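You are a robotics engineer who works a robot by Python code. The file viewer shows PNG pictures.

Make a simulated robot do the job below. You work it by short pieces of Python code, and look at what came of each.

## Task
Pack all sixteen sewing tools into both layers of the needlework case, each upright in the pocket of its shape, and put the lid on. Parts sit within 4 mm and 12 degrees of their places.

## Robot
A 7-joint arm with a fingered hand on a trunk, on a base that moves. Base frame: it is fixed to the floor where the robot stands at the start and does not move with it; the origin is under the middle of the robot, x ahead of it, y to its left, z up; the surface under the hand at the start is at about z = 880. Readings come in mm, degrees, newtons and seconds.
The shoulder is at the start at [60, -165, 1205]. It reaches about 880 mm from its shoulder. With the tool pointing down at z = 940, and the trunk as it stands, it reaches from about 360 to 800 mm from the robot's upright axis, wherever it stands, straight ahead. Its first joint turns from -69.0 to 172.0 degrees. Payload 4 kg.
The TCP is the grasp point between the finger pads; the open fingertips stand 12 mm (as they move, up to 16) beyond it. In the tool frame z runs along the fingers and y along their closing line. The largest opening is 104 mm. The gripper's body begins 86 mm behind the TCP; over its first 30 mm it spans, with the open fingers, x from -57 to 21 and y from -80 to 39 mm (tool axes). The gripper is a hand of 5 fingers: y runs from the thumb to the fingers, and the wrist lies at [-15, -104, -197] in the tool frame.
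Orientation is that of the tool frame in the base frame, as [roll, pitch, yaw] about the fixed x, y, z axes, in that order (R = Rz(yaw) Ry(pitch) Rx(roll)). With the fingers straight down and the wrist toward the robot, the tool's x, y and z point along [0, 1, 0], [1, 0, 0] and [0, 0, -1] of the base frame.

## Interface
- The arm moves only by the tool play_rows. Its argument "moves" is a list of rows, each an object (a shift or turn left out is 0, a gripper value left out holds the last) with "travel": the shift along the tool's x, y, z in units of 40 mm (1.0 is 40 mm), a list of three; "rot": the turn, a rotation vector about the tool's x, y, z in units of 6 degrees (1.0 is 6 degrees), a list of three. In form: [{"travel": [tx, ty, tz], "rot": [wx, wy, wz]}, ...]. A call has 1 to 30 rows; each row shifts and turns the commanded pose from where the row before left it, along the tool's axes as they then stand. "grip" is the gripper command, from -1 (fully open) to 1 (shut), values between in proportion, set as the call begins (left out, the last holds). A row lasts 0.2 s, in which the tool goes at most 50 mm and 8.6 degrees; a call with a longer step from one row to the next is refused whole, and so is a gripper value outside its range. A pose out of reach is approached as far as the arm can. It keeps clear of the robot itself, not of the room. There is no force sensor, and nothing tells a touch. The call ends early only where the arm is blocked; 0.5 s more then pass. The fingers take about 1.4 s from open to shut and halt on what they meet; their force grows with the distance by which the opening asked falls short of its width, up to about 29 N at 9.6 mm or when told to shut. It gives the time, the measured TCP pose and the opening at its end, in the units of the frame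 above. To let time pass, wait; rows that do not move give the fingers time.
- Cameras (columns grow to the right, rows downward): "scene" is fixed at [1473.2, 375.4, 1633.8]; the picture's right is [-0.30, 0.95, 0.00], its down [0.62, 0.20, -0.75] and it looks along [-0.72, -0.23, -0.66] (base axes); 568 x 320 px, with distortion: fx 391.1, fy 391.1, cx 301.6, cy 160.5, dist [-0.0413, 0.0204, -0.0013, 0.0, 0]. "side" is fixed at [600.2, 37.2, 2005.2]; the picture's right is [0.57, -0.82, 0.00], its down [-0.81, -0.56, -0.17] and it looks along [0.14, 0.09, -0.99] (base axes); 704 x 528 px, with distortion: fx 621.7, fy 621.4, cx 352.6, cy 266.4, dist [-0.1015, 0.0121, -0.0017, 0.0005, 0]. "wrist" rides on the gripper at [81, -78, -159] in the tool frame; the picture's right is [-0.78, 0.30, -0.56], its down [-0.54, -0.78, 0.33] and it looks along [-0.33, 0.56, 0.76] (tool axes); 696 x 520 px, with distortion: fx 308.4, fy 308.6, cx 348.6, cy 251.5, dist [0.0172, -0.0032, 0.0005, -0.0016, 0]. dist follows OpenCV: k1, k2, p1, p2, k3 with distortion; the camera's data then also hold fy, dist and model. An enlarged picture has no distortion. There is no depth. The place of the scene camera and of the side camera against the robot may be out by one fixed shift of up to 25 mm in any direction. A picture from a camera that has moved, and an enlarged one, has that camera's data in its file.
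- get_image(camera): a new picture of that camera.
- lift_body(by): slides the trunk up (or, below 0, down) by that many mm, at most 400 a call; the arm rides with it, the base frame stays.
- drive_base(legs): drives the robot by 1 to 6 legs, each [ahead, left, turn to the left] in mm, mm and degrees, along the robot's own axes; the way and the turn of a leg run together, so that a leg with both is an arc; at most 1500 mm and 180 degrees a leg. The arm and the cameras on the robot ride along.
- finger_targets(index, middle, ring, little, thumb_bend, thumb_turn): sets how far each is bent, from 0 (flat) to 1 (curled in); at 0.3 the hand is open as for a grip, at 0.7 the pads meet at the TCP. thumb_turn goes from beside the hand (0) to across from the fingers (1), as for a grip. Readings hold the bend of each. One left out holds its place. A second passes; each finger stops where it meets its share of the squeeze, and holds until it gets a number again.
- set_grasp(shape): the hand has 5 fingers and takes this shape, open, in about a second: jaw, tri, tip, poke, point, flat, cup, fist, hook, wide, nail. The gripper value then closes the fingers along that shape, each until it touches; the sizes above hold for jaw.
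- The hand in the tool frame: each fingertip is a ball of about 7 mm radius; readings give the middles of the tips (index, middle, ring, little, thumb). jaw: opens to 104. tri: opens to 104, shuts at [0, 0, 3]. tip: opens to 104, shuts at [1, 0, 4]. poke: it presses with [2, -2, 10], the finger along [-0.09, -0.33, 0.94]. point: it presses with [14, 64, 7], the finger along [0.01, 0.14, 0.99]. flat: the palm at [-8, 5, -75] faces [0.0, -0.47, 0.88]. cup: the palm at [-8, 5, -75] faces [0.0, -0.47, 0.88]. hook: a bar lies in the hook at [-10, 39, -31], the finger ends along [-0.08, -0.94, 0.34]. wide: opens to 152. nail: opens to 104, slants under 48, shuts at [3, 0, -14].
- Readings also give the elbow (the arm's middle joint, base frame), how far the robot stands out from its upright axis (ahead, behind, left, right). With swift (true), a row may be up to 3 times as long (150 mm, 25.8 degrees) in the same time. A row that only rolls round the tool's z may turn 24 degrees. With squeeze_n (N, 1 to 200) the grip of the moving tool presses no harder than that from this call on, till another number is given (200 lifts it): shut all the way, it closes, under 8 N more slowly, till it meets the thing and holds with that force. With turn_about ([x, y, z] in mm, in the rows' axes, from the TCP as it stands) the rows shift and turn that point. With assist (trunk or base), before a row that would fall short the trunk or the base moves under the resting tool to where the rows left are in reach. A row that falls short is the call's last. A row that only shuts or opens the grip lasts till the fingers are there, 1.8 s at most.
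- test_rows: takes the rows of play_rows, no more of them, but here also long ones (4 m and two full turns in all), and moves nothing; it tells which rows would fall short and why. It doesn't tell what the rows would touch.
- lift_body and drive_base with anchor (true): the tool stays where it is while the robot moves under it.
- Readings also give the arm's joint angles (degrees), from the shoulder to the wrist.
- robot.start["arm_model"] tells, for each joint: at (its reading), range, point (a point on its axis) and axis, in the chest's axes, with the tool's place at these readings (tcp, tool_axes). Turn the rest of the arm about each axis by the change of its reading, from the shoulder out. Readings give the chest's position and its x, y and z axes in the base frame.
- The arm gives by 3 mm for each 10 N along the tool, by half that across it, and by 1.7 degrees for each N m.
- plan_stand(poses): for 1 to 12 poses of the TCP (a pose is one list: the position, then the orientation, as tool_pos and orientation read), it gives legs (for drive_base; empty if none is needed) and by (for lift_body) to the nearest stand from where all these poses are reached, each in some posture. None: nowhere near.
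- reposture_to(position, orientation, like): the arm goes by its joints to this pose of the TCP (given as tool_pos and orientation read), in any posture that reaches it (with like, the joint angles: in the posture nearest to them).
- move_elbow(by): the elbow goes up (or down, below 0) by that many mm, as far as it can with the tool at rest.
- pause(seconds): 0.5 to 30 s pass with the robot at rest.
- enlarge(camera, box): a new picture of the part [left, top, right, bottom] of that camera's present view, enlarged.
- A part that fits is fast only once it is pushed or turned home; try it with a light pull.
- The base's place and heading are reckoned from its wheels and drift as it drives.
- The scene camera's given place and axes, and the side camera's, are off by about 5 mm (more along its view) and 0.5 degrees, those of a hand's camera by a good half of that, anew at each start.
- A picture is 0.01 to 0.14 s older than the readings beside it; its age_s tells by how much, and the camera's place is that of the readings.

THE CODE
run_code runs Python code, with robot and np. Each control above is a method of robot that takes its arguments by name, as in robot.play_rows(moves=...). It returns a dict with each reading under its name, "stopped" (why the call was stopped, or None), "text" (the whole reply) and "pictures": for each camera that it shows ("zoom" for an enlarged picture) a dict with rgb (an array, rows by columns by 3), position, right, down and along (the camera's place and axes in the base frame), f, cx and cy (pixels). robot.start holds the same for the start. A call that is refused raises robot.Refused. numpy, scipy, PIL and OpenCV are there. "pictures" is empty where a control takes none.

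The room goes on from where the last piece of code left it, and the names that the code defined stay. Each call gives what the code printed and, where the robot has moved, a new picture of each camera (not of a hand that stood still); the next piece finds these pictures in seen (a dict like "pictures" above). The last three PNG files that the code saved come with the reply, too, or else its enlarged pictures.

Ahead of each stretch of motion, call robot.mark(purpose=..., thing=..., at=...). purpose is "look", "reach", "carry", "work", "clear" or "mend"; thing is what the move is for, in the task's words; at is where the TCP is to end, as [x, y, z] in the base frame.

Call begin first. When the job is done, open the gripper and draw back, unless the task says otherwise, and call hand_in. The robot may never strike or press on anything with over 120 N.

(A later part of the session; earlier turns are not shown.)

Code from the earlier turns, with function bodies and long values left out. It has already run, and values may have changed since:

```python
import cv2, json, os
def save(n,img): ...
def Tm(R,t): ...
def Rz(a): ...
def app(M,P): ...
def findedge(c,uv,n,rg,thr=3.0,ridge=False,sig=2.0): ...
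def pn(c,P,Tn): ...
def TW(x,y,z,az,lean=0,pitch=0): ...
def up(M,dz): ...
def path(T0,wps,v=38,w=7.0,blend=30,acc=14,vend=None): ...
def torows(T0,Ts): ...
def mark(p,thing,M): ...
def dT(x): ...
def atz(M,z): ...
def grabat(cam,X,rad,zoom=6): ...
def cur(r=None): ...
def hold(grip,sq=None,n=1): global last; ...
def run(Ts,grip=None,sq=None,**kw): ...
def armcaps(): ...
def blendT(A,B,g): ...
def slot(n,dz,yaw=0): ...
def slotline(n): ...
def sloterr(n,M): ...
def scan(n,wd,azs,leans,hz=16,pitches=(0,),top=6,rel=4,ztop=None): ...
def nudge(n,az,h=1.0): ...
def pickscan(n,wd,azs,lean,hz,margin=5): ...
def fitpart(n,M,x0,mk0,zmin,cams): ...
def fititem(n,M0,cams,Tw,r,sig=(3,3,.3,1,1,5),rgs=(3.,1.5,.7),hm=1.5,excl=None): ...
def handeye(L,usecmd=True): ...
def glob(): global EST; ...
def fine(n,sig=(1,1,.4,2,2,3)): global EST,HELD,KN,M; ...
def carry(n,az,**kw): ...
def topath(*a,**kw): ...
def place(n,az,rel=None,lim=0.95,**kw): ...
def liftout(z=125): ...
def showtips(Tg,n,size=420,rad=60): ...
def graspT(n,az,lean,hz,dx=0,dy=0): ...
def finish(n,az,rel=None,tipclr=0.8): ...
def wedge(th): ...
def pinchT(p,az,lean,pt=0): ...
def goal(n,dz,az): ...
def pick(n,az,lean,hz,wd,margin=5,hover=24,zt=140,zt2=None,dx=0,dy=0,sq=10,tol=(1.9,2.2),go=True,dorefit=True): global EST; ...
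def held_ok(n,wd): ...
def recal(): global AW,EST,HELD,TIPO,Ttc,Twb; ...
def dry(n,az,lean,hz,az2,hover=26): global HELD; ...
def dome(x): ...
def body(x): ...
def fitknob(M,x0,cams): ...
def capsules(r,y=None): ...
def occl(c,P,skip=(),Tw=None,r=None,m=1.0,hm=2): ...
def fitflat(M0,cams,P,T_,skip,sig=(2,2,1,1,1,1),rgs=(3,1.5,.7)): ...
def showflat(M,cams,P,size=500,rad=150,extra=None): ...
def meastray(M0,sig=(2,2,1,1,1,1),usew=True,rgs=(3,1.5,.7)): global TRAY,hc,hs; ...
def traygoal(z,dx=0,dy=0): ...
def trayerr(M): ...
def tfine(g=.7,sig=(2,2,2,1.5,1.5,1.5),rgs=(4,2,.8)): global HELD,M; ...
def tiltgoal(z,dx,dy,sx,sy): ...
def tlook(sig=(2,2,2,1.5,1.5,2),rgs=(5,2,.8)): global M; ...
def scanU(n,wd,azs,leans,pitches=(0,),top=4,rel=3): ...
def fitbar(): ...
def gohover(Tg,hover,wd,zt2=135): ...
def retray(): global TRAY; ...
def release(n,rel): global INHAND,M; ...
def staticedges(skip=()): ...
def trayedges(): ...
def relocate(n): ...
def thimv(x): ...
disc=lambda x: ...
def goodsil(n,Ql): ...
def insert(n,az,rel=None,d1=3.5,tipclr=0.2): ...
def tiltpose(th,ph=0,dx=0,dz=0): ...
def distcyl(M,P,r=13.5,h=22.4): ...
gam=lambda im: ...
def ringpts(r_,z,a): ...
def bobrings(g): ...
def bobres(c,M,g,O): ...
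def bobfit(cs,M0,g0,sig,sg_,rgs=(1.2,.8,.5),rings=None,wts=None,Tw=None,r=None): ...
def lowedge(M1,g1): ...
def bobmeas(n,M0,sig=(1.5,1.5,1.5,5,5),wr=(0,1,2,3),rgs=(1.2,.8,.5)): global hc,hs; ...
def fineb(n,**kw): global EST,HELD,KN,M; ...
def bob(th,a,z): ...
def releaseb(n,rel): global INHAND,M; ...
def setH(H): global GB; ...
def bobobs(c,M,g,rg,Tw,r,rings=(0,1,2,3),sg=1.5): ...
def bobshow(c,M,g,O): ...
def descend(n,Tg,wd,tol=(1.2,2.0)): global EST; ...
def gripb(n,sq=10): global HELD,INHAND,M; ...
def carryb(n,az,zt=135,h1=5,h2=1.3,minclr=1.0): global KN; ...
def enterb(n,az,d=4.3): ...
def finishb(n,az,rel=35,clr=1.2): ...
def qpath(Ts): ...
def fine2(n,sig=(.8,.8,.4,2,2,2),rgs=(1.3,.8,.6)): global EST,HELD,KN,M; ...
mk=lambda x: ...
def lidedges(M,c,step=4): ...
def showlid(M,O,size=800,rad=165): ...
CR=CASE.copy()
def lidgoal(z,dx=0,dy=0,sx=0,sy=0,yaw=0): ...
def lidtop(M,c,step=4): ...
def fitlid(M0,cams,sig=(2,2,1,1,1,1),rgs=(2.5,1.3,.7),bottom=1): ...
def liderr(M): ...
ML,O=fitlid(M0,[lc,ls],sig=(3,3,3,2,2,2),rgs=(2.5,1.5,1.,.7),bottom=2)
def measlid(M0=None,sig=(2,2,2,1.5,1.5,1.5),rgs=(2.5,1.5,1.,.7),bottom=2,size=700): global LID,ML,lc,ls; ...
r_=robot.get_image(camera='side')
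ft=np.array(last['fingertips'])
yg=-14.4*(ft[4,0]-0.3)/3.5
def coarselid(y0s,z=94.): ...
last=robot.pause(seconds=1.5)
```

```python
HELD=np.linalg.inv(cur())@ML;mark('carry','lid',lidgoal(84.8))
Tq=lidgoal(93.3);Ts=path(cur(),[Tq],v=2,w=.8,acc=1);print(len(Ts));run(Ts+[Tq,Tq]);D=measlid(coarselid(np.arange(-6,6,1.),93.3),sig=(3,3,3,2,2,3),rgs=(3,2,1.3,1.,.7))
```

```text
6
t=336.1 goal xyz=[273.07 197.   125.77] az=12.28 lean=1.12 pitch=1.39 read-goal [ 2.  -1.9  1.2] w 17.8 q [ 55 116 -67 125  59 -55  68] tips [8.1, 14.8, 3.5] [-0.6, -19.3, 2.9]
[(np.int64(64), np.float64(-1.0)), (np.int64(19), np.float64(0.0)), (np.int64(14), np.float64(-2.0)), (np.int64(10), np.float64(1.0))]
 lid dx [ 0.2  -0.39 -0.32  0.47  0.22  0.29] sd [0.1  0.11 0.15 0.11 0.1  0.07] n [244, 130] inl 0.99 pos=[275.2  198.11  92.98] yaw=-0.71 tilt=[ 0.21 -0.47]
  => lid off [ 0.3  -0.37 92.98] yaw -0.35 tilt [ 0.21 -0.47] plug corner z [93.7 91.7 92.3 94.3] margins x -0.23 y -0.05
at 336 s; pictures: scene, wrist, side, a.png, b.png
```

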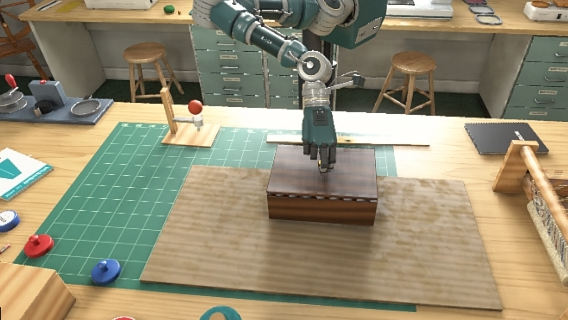

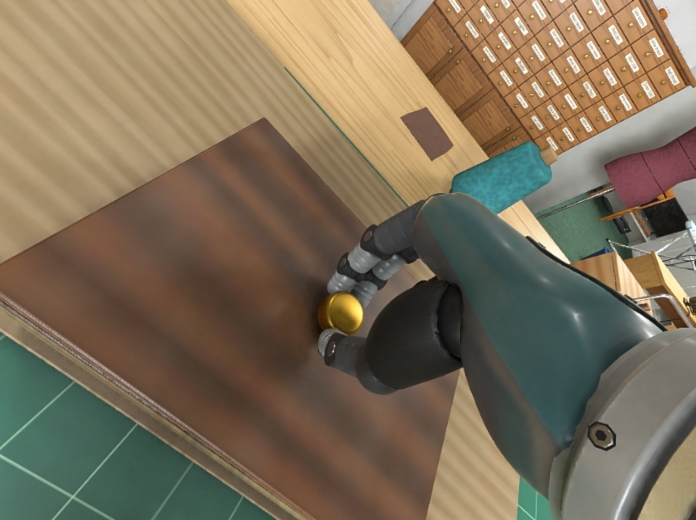

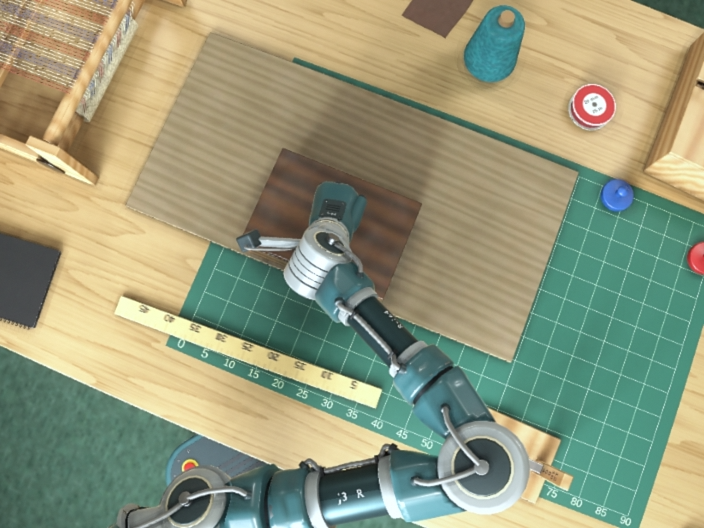

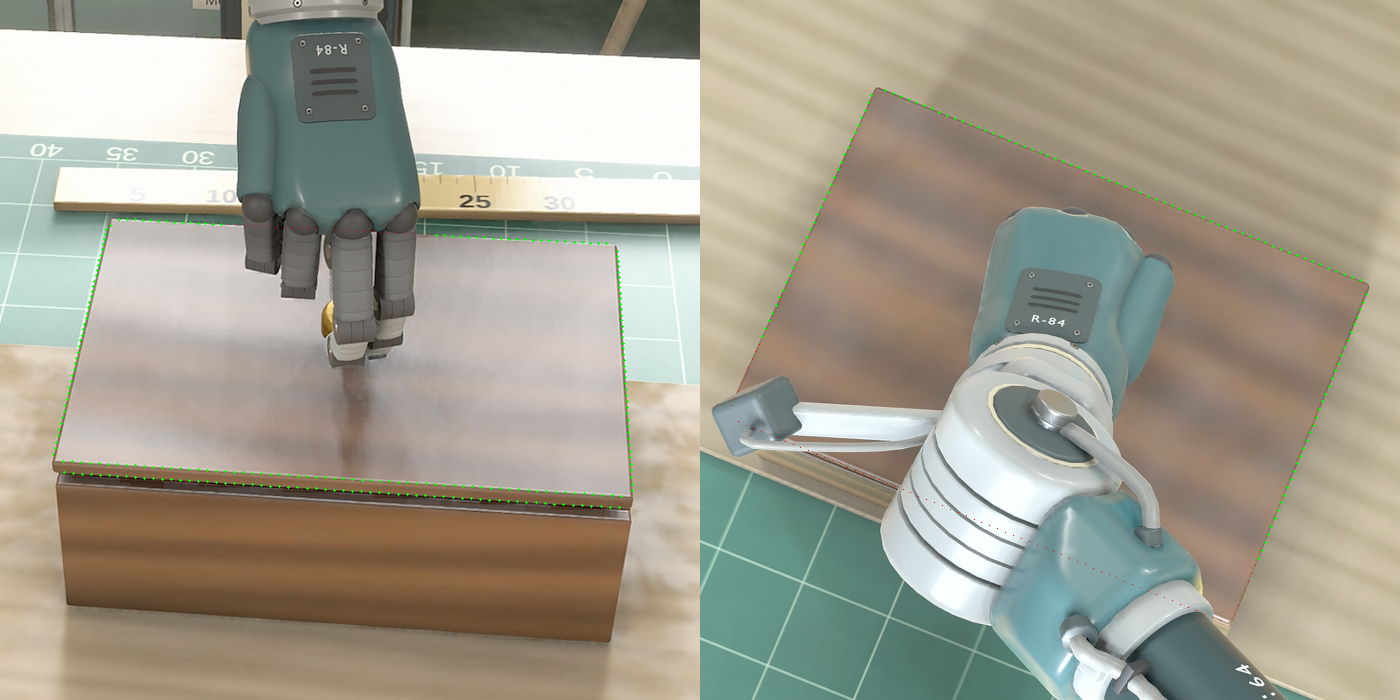

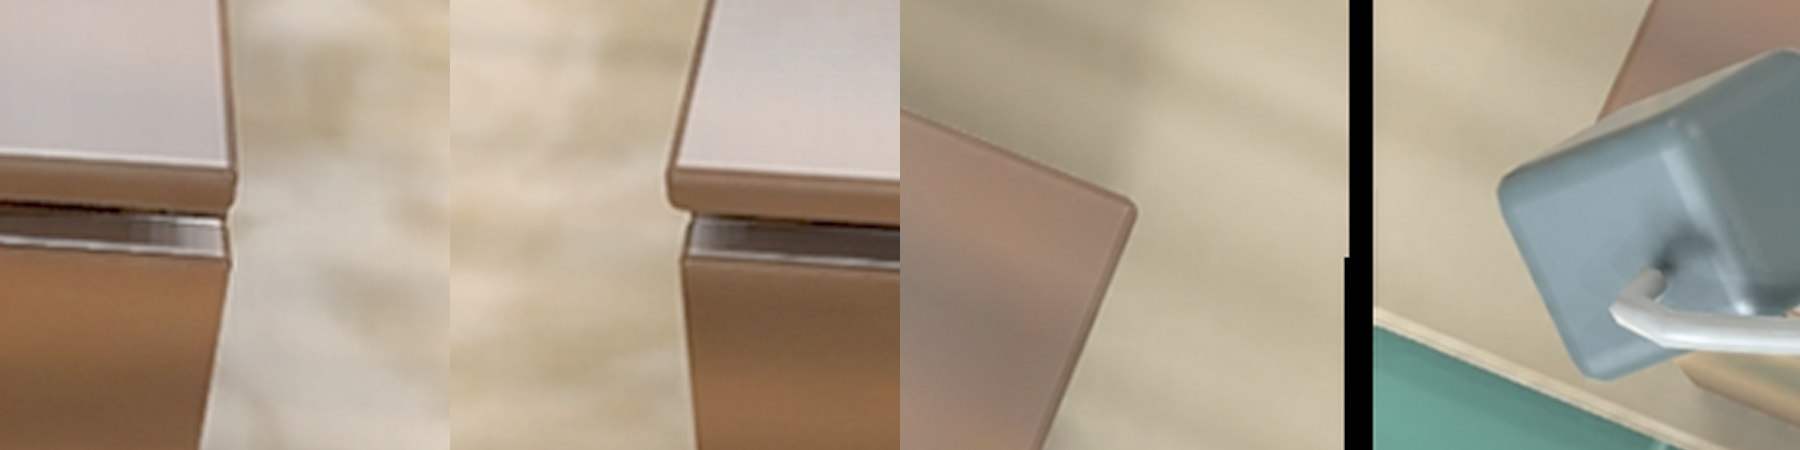

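```python
Mexp=cur()@HELD;HELD=np.linalg.inv(cur())@blendT(Mexp,ML,.75)
run([lidgoal(z) for z in (92.6,91.8,90.8,89.6,88.4,87.3)]);D=measlid(sig=(3,3,3,2,2,3),rgs=(3.5,2,1.3,1.,.7))
```

```text
t=337.6 goal xyz=[272.76 197.47 120.01] az=12.55 lean=1.50 pitch=1.47 read-goal [ 2.1 -1.4  1.5] w 18.0 q [ 54 116 -68 125  58 -55  69] tips [9.7, 15.1, 3.7] [0.5, -19.1, 3.6]
 lid dx [ 0.48  0.82  0.26  0.06 -0.06 -0.29] sd [0.1  0.1  0.16 0.11 0.11 0.07] n [244, 124] inl 0.91 pos=[275.38 199.29  87.56] yaw=-0.65 tilt=[-0.06 -0.06]
  => lid off [ 0.48  0.82 87.56] yaw -0.29 tilt [-0.06 -0.06] plug corner z [87.8 87.5 87.4 87.6] margins x -0.29 y -0.42
at 338 s; pictures: scene, wrist, side, a.png, b.png
```

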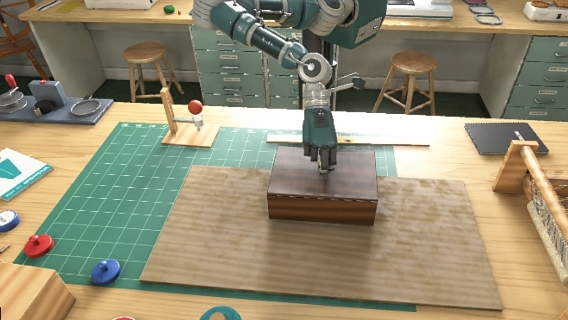

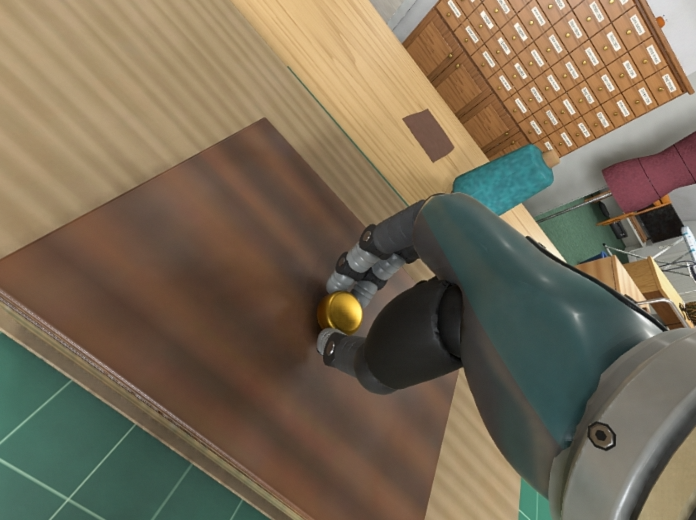

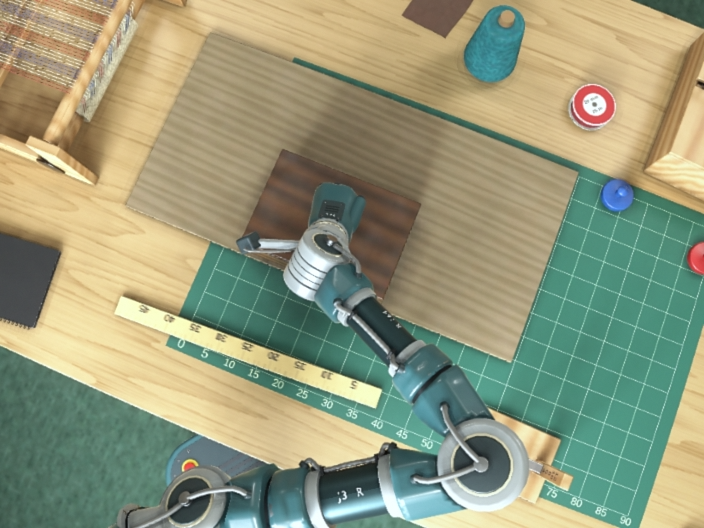

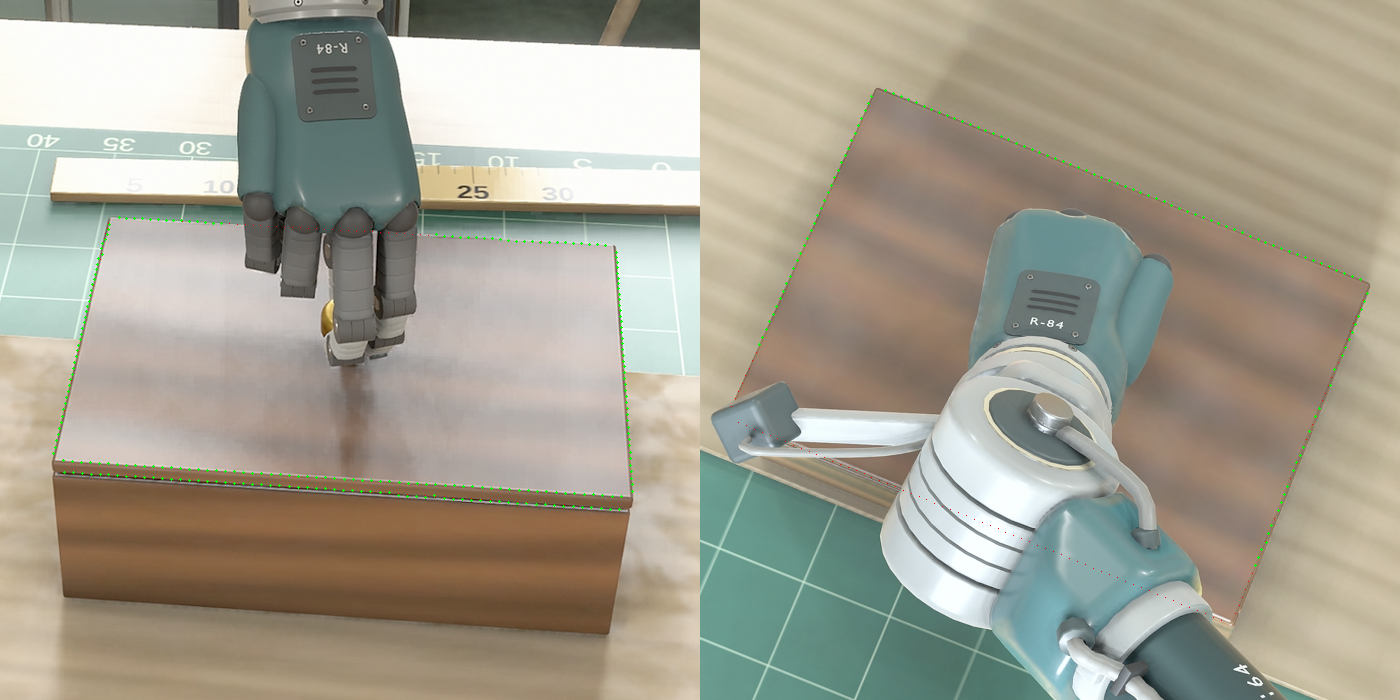

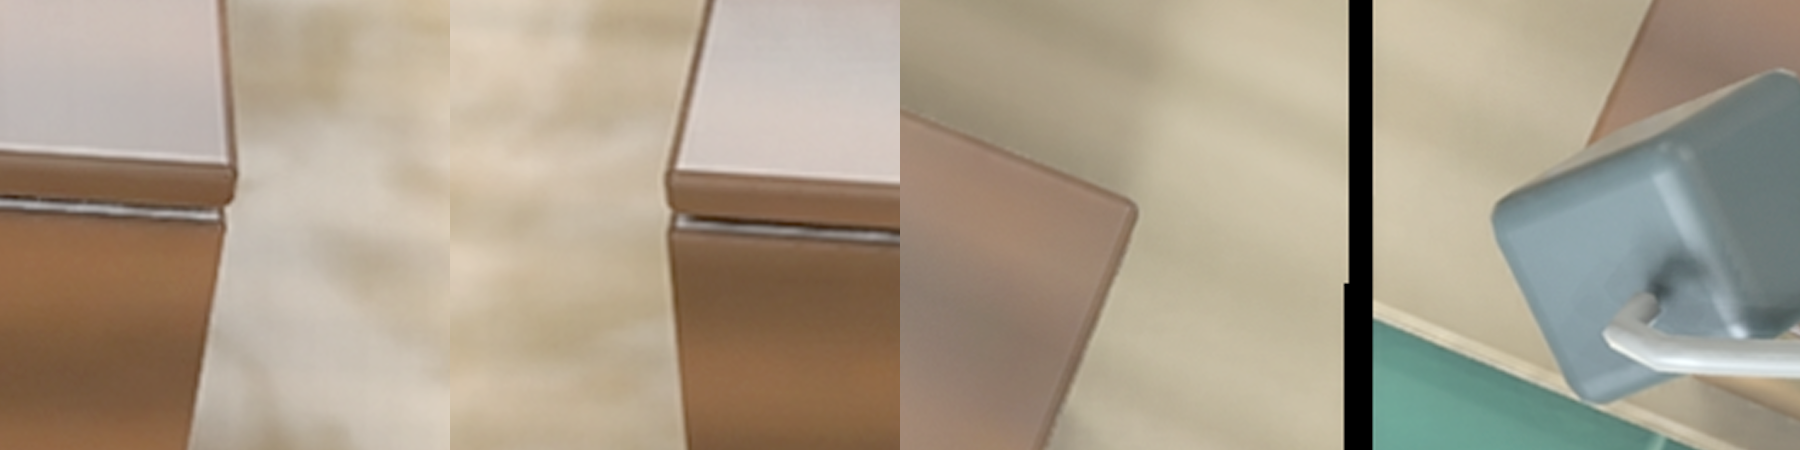

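```python
mark('work','lid',lidgoal(83))
run([lidgoal(z) for z in (86.2,85,83.8,82.8,82.2)]);D=measlid(CR@Tm(np.eye(3),[.3,.5,84.9]),sig=(3,3,3,2,2,3),rgs=(2.5,1.3,1.,.7),bottom=0)
```

```text
t=338.7 goal xyz=[272.76 197.47 114.91] az=12.55 lean=1.50 pitch=1.47 read-goal [ 2.1 -1.4  4. ] w 18.2 q [ 54 116 -68 125  57 -54  70] tips [9.7, 15.1, 3.7] [-0.3, -19.6, 3.4]
 lid dx [ 0.59 -0.78  0.06 -0.09 -0.25 -0.03] sd [0.11 0.11 0.18 0.13 0.13 0.07] n [181, 132] inl 0.98 pos=[275.79 198.2   84.96] yaw=-0.39 tilt=[-0.25  0.09]
  => lid off [ 0.89 -0.28 84.96] yaw -0.03 tilt [-0.25  0.09] plug corner z [85.1 85.5 84.8 84.4] margins x -0.15 y 0.49
at 339 s; pictures: scene, wrist, side, a.png, b.png
```

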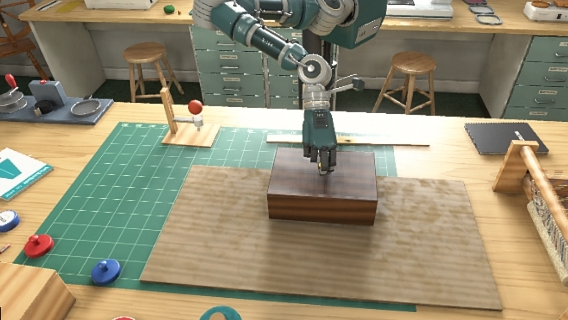

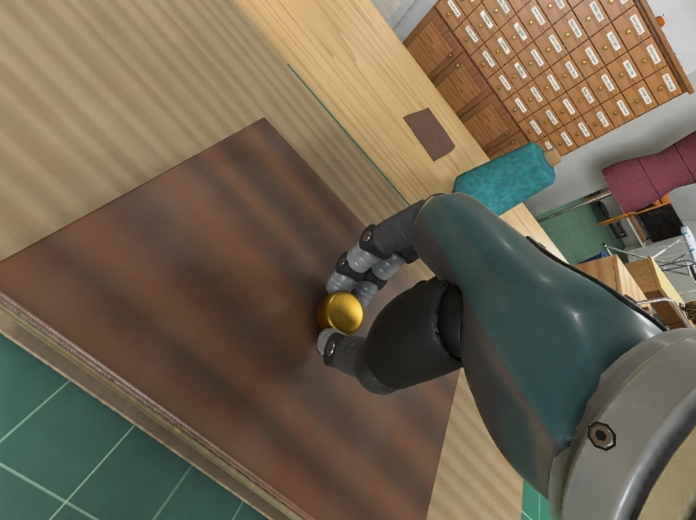

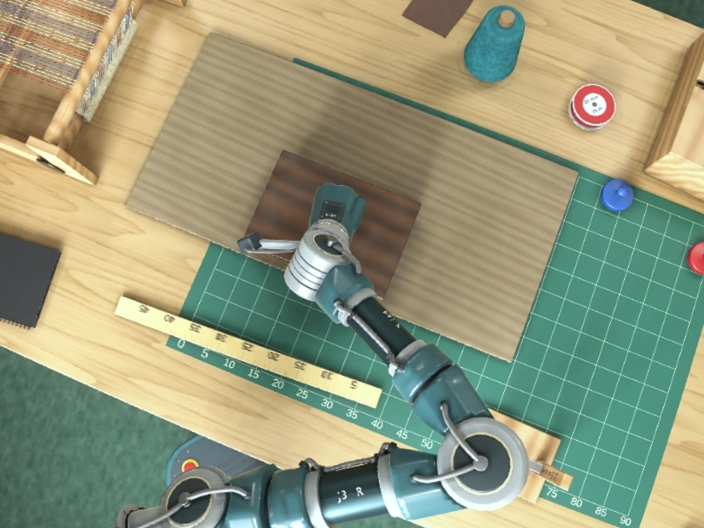

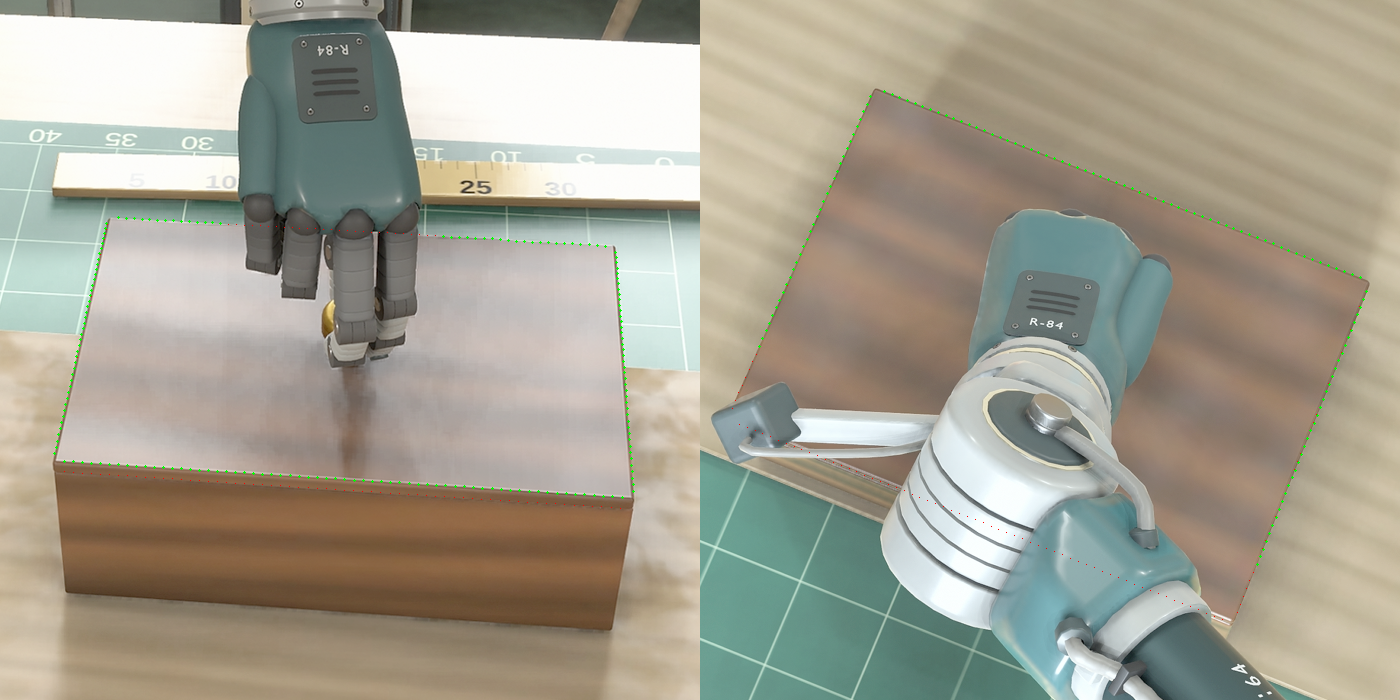

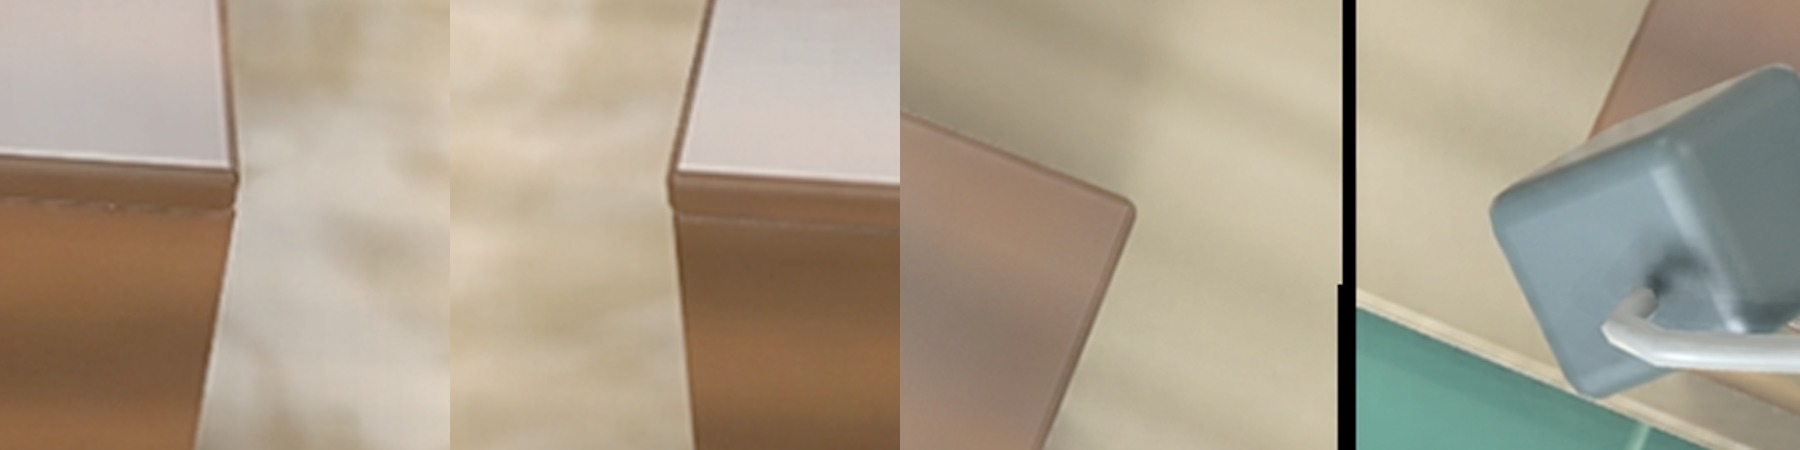

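```python
T0_=cur();Tend=TW(190,150,235,25,0,0);mark('clear','lid',Tend)
Ta=up(T0_,1.8);run([Ta,Ta,Ta],grip=-1)
print(last['gripper_width'])
Ts=path(cur(),[atz(cur(),190),Tend],v=36,blend=35,acc=10);t=robot.test_rows(moves=torows(cur(),Ts))['text'];print(t[:50],last['fingertips'])
assert last['gripper_width']>40 and t.startswith('every')
run(Ts)
D=measlid(CR@Tm(np.eye(3),[.8,-.2,84.9]),sig=(3,3,3,2,2,3),rgs=(2.,1.3,1.,.7),bottom=0)
```

```text
t=339.8 goal xyz=[272.76 197.47 116.71] az=12.55 lean=1.50 pitch=1.47 read-goal [ 2.5 -2.3  2.4] w 45.4 q [ 54 116 -68 125  57 -55  70] tips [9.2, 31.3, 3.7] [-0.1, -32.7, 2.2]
45.4
every row is in reach
fingertips at the last pose, [[9.2, 31.3, 3.7], [-8.4, 32.1, 4.3], [-24.8, -6.1, -61.1], [-36.4, -6.9, -65.1], [-0.1, -32.7, 2.2]]
t=343.2 goal xyz=[190. 150. 235.] az=25.00 lean=-0.00 pitch=-0.00 read-goal [0.  0.  0.6] w 97.4 q [ 66 137 -58 133  92 -58  35] tips [7.4, 58.4, 3.9] [0.2, -60.0, 0.6]
 lid dx [ 0.09 -0.04  0.07 -0.08 -0.24 -0.04] sd [0.11 0.1  0.16 0.13 0.12 0.07] n [208, 141] inl 0.92 pos=[275.79 198.23  84.97] yaw=-0.40 tilt=[-0.24  0.08]
  => lid off [ 0.89 -0.24 84.97] yaw -0.04 tilt [-0.24  0.08] plug corner z [85.1 85.5 84.8 84.5] margins x -0.18 y 0.50
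at 345 s; pictures: scene, wrist, side, a.png, b.png
```

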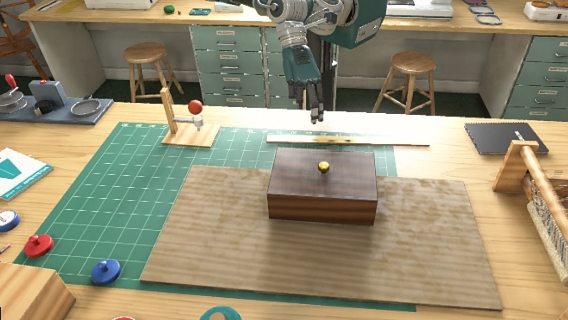

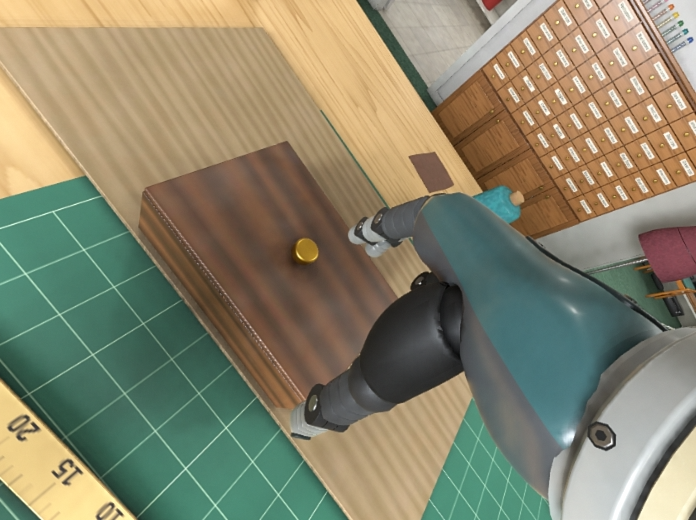

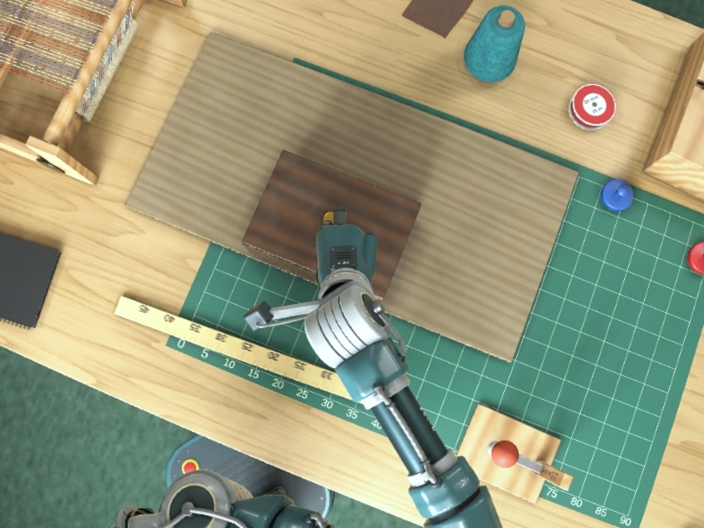

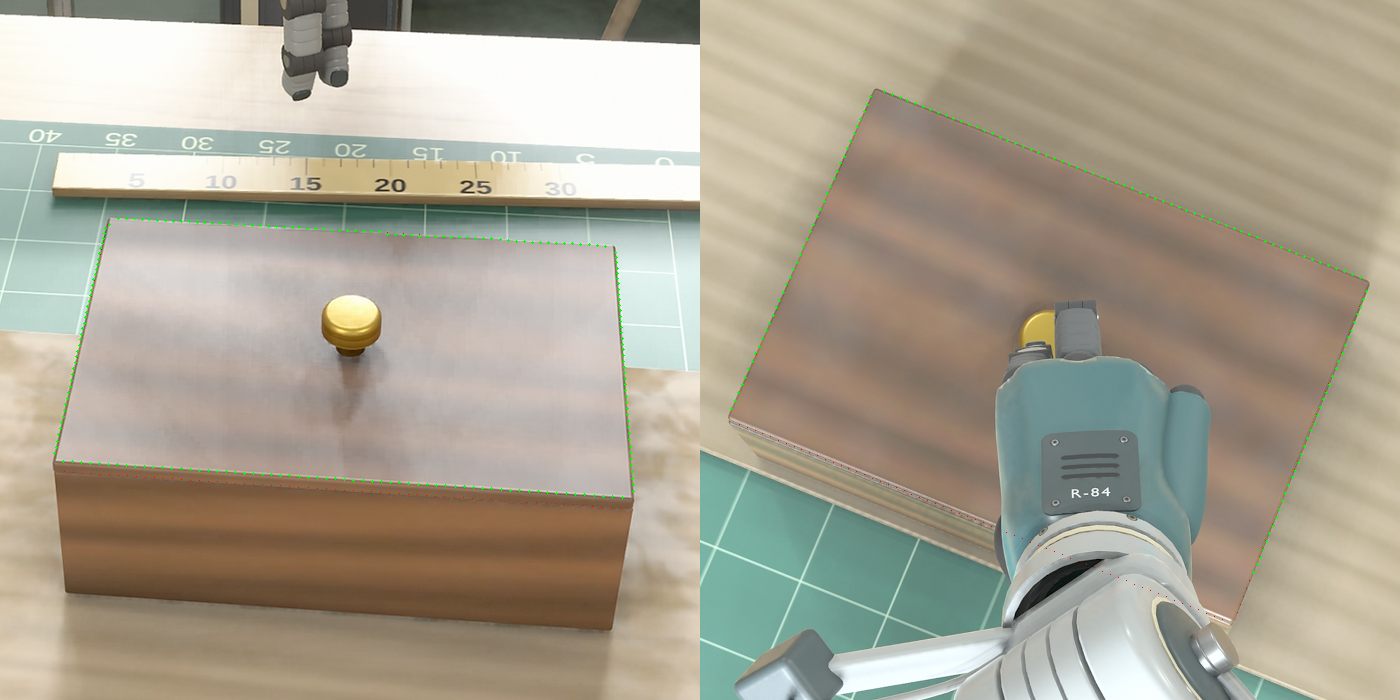

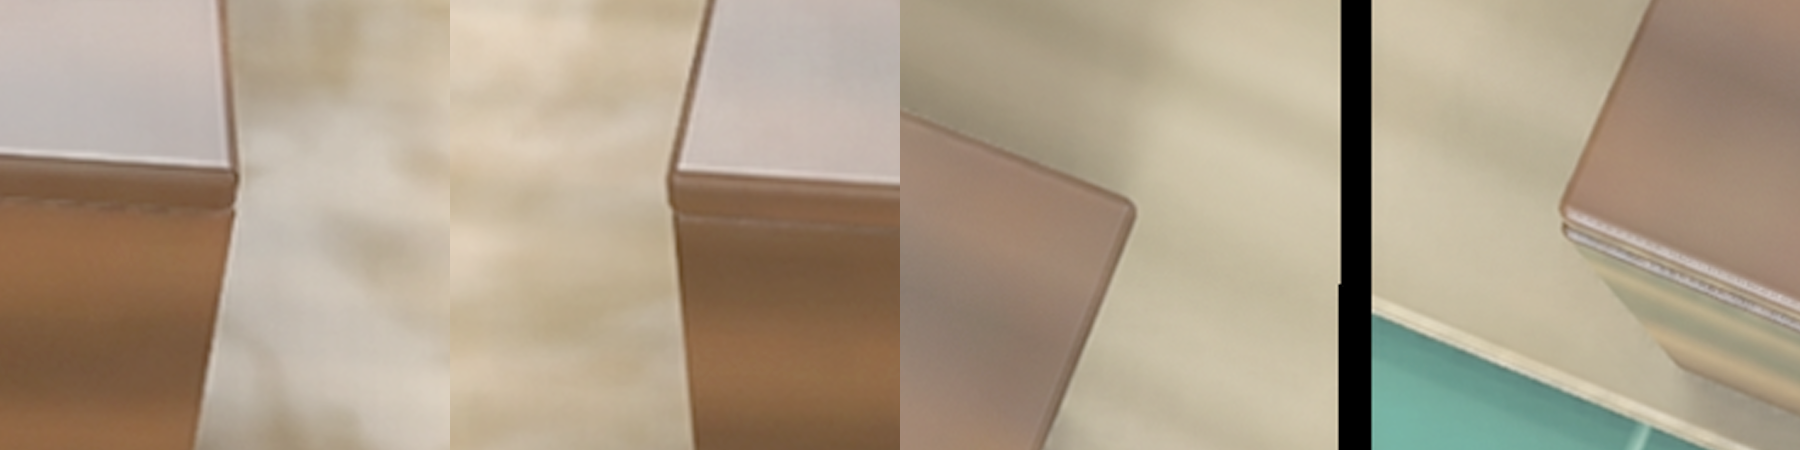

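```python
rows=[]
for cm in ('scene','side'):
    a=robot.start['pictures'][cm]['rgb'];b=robot.get_image(camera=cm)['pictures'][cm]['rgb']
    d=np.abs(cv2.GaussianBlur(a,(3,3),0).astype(int)-cv2.GaussianBlur(b,(3,3),0).astype(int)).max(2);d=np.clip(d*3,0,255).astype(np.uint8)
    r_=np.hstack([a,b,np.dstack([d]*3)]);rows.append(cv2.resize(r_,(1800,int(r_.shape[0]*1800/r_.shape[1]))))
save('a.png',np.vstack(rows))
```

```text
at 347 s; pictures: a.png
```

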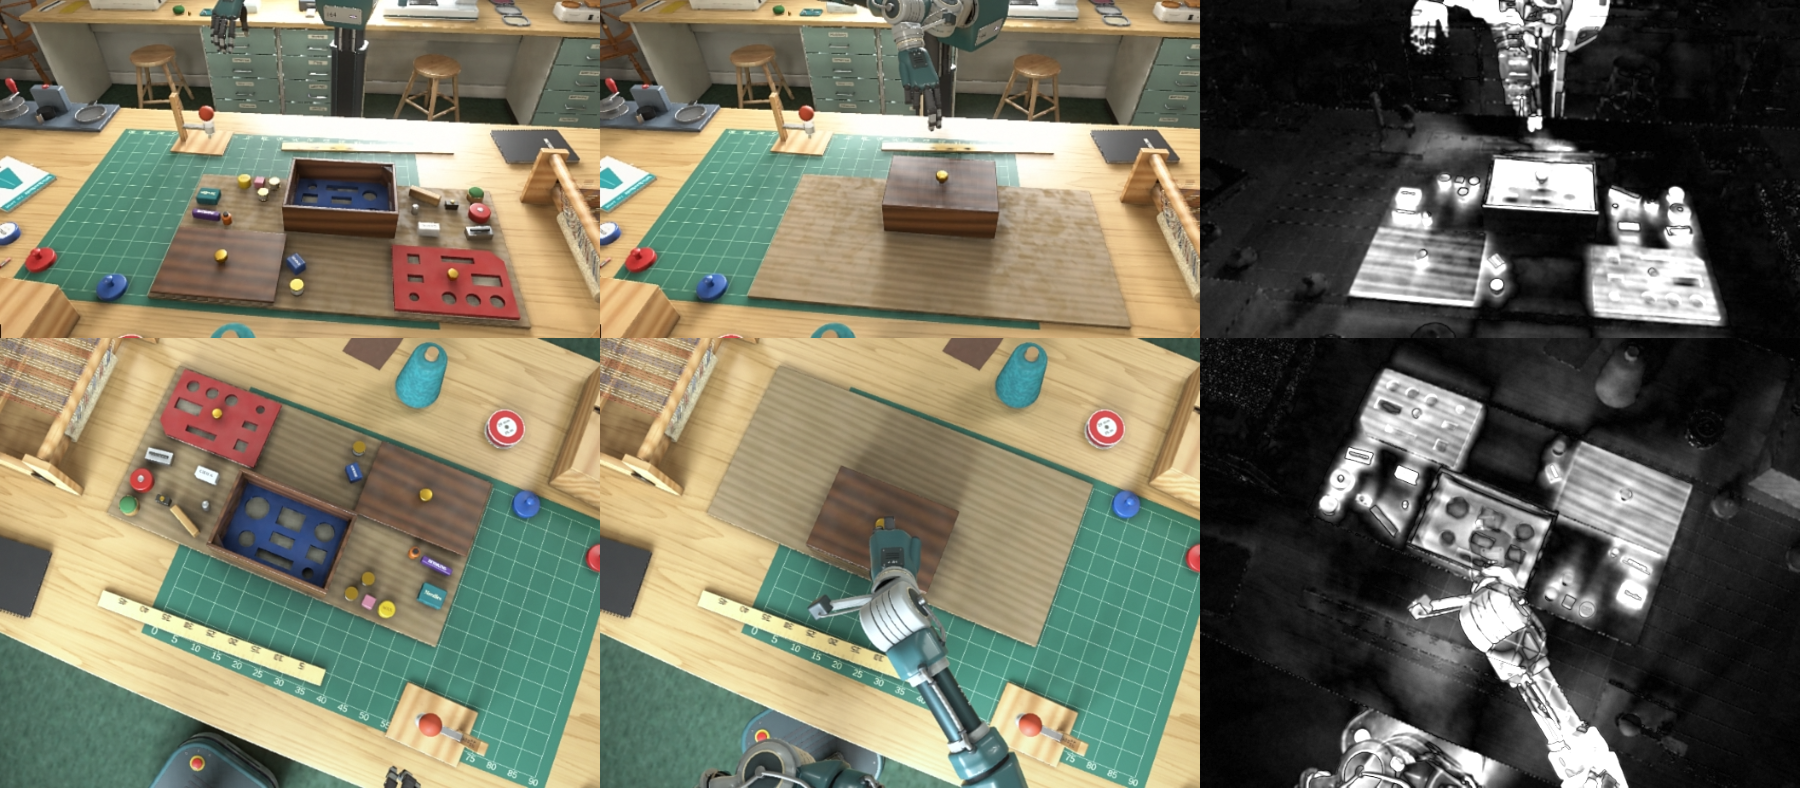

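Request:
hand_in()

```text
Handed in.
```

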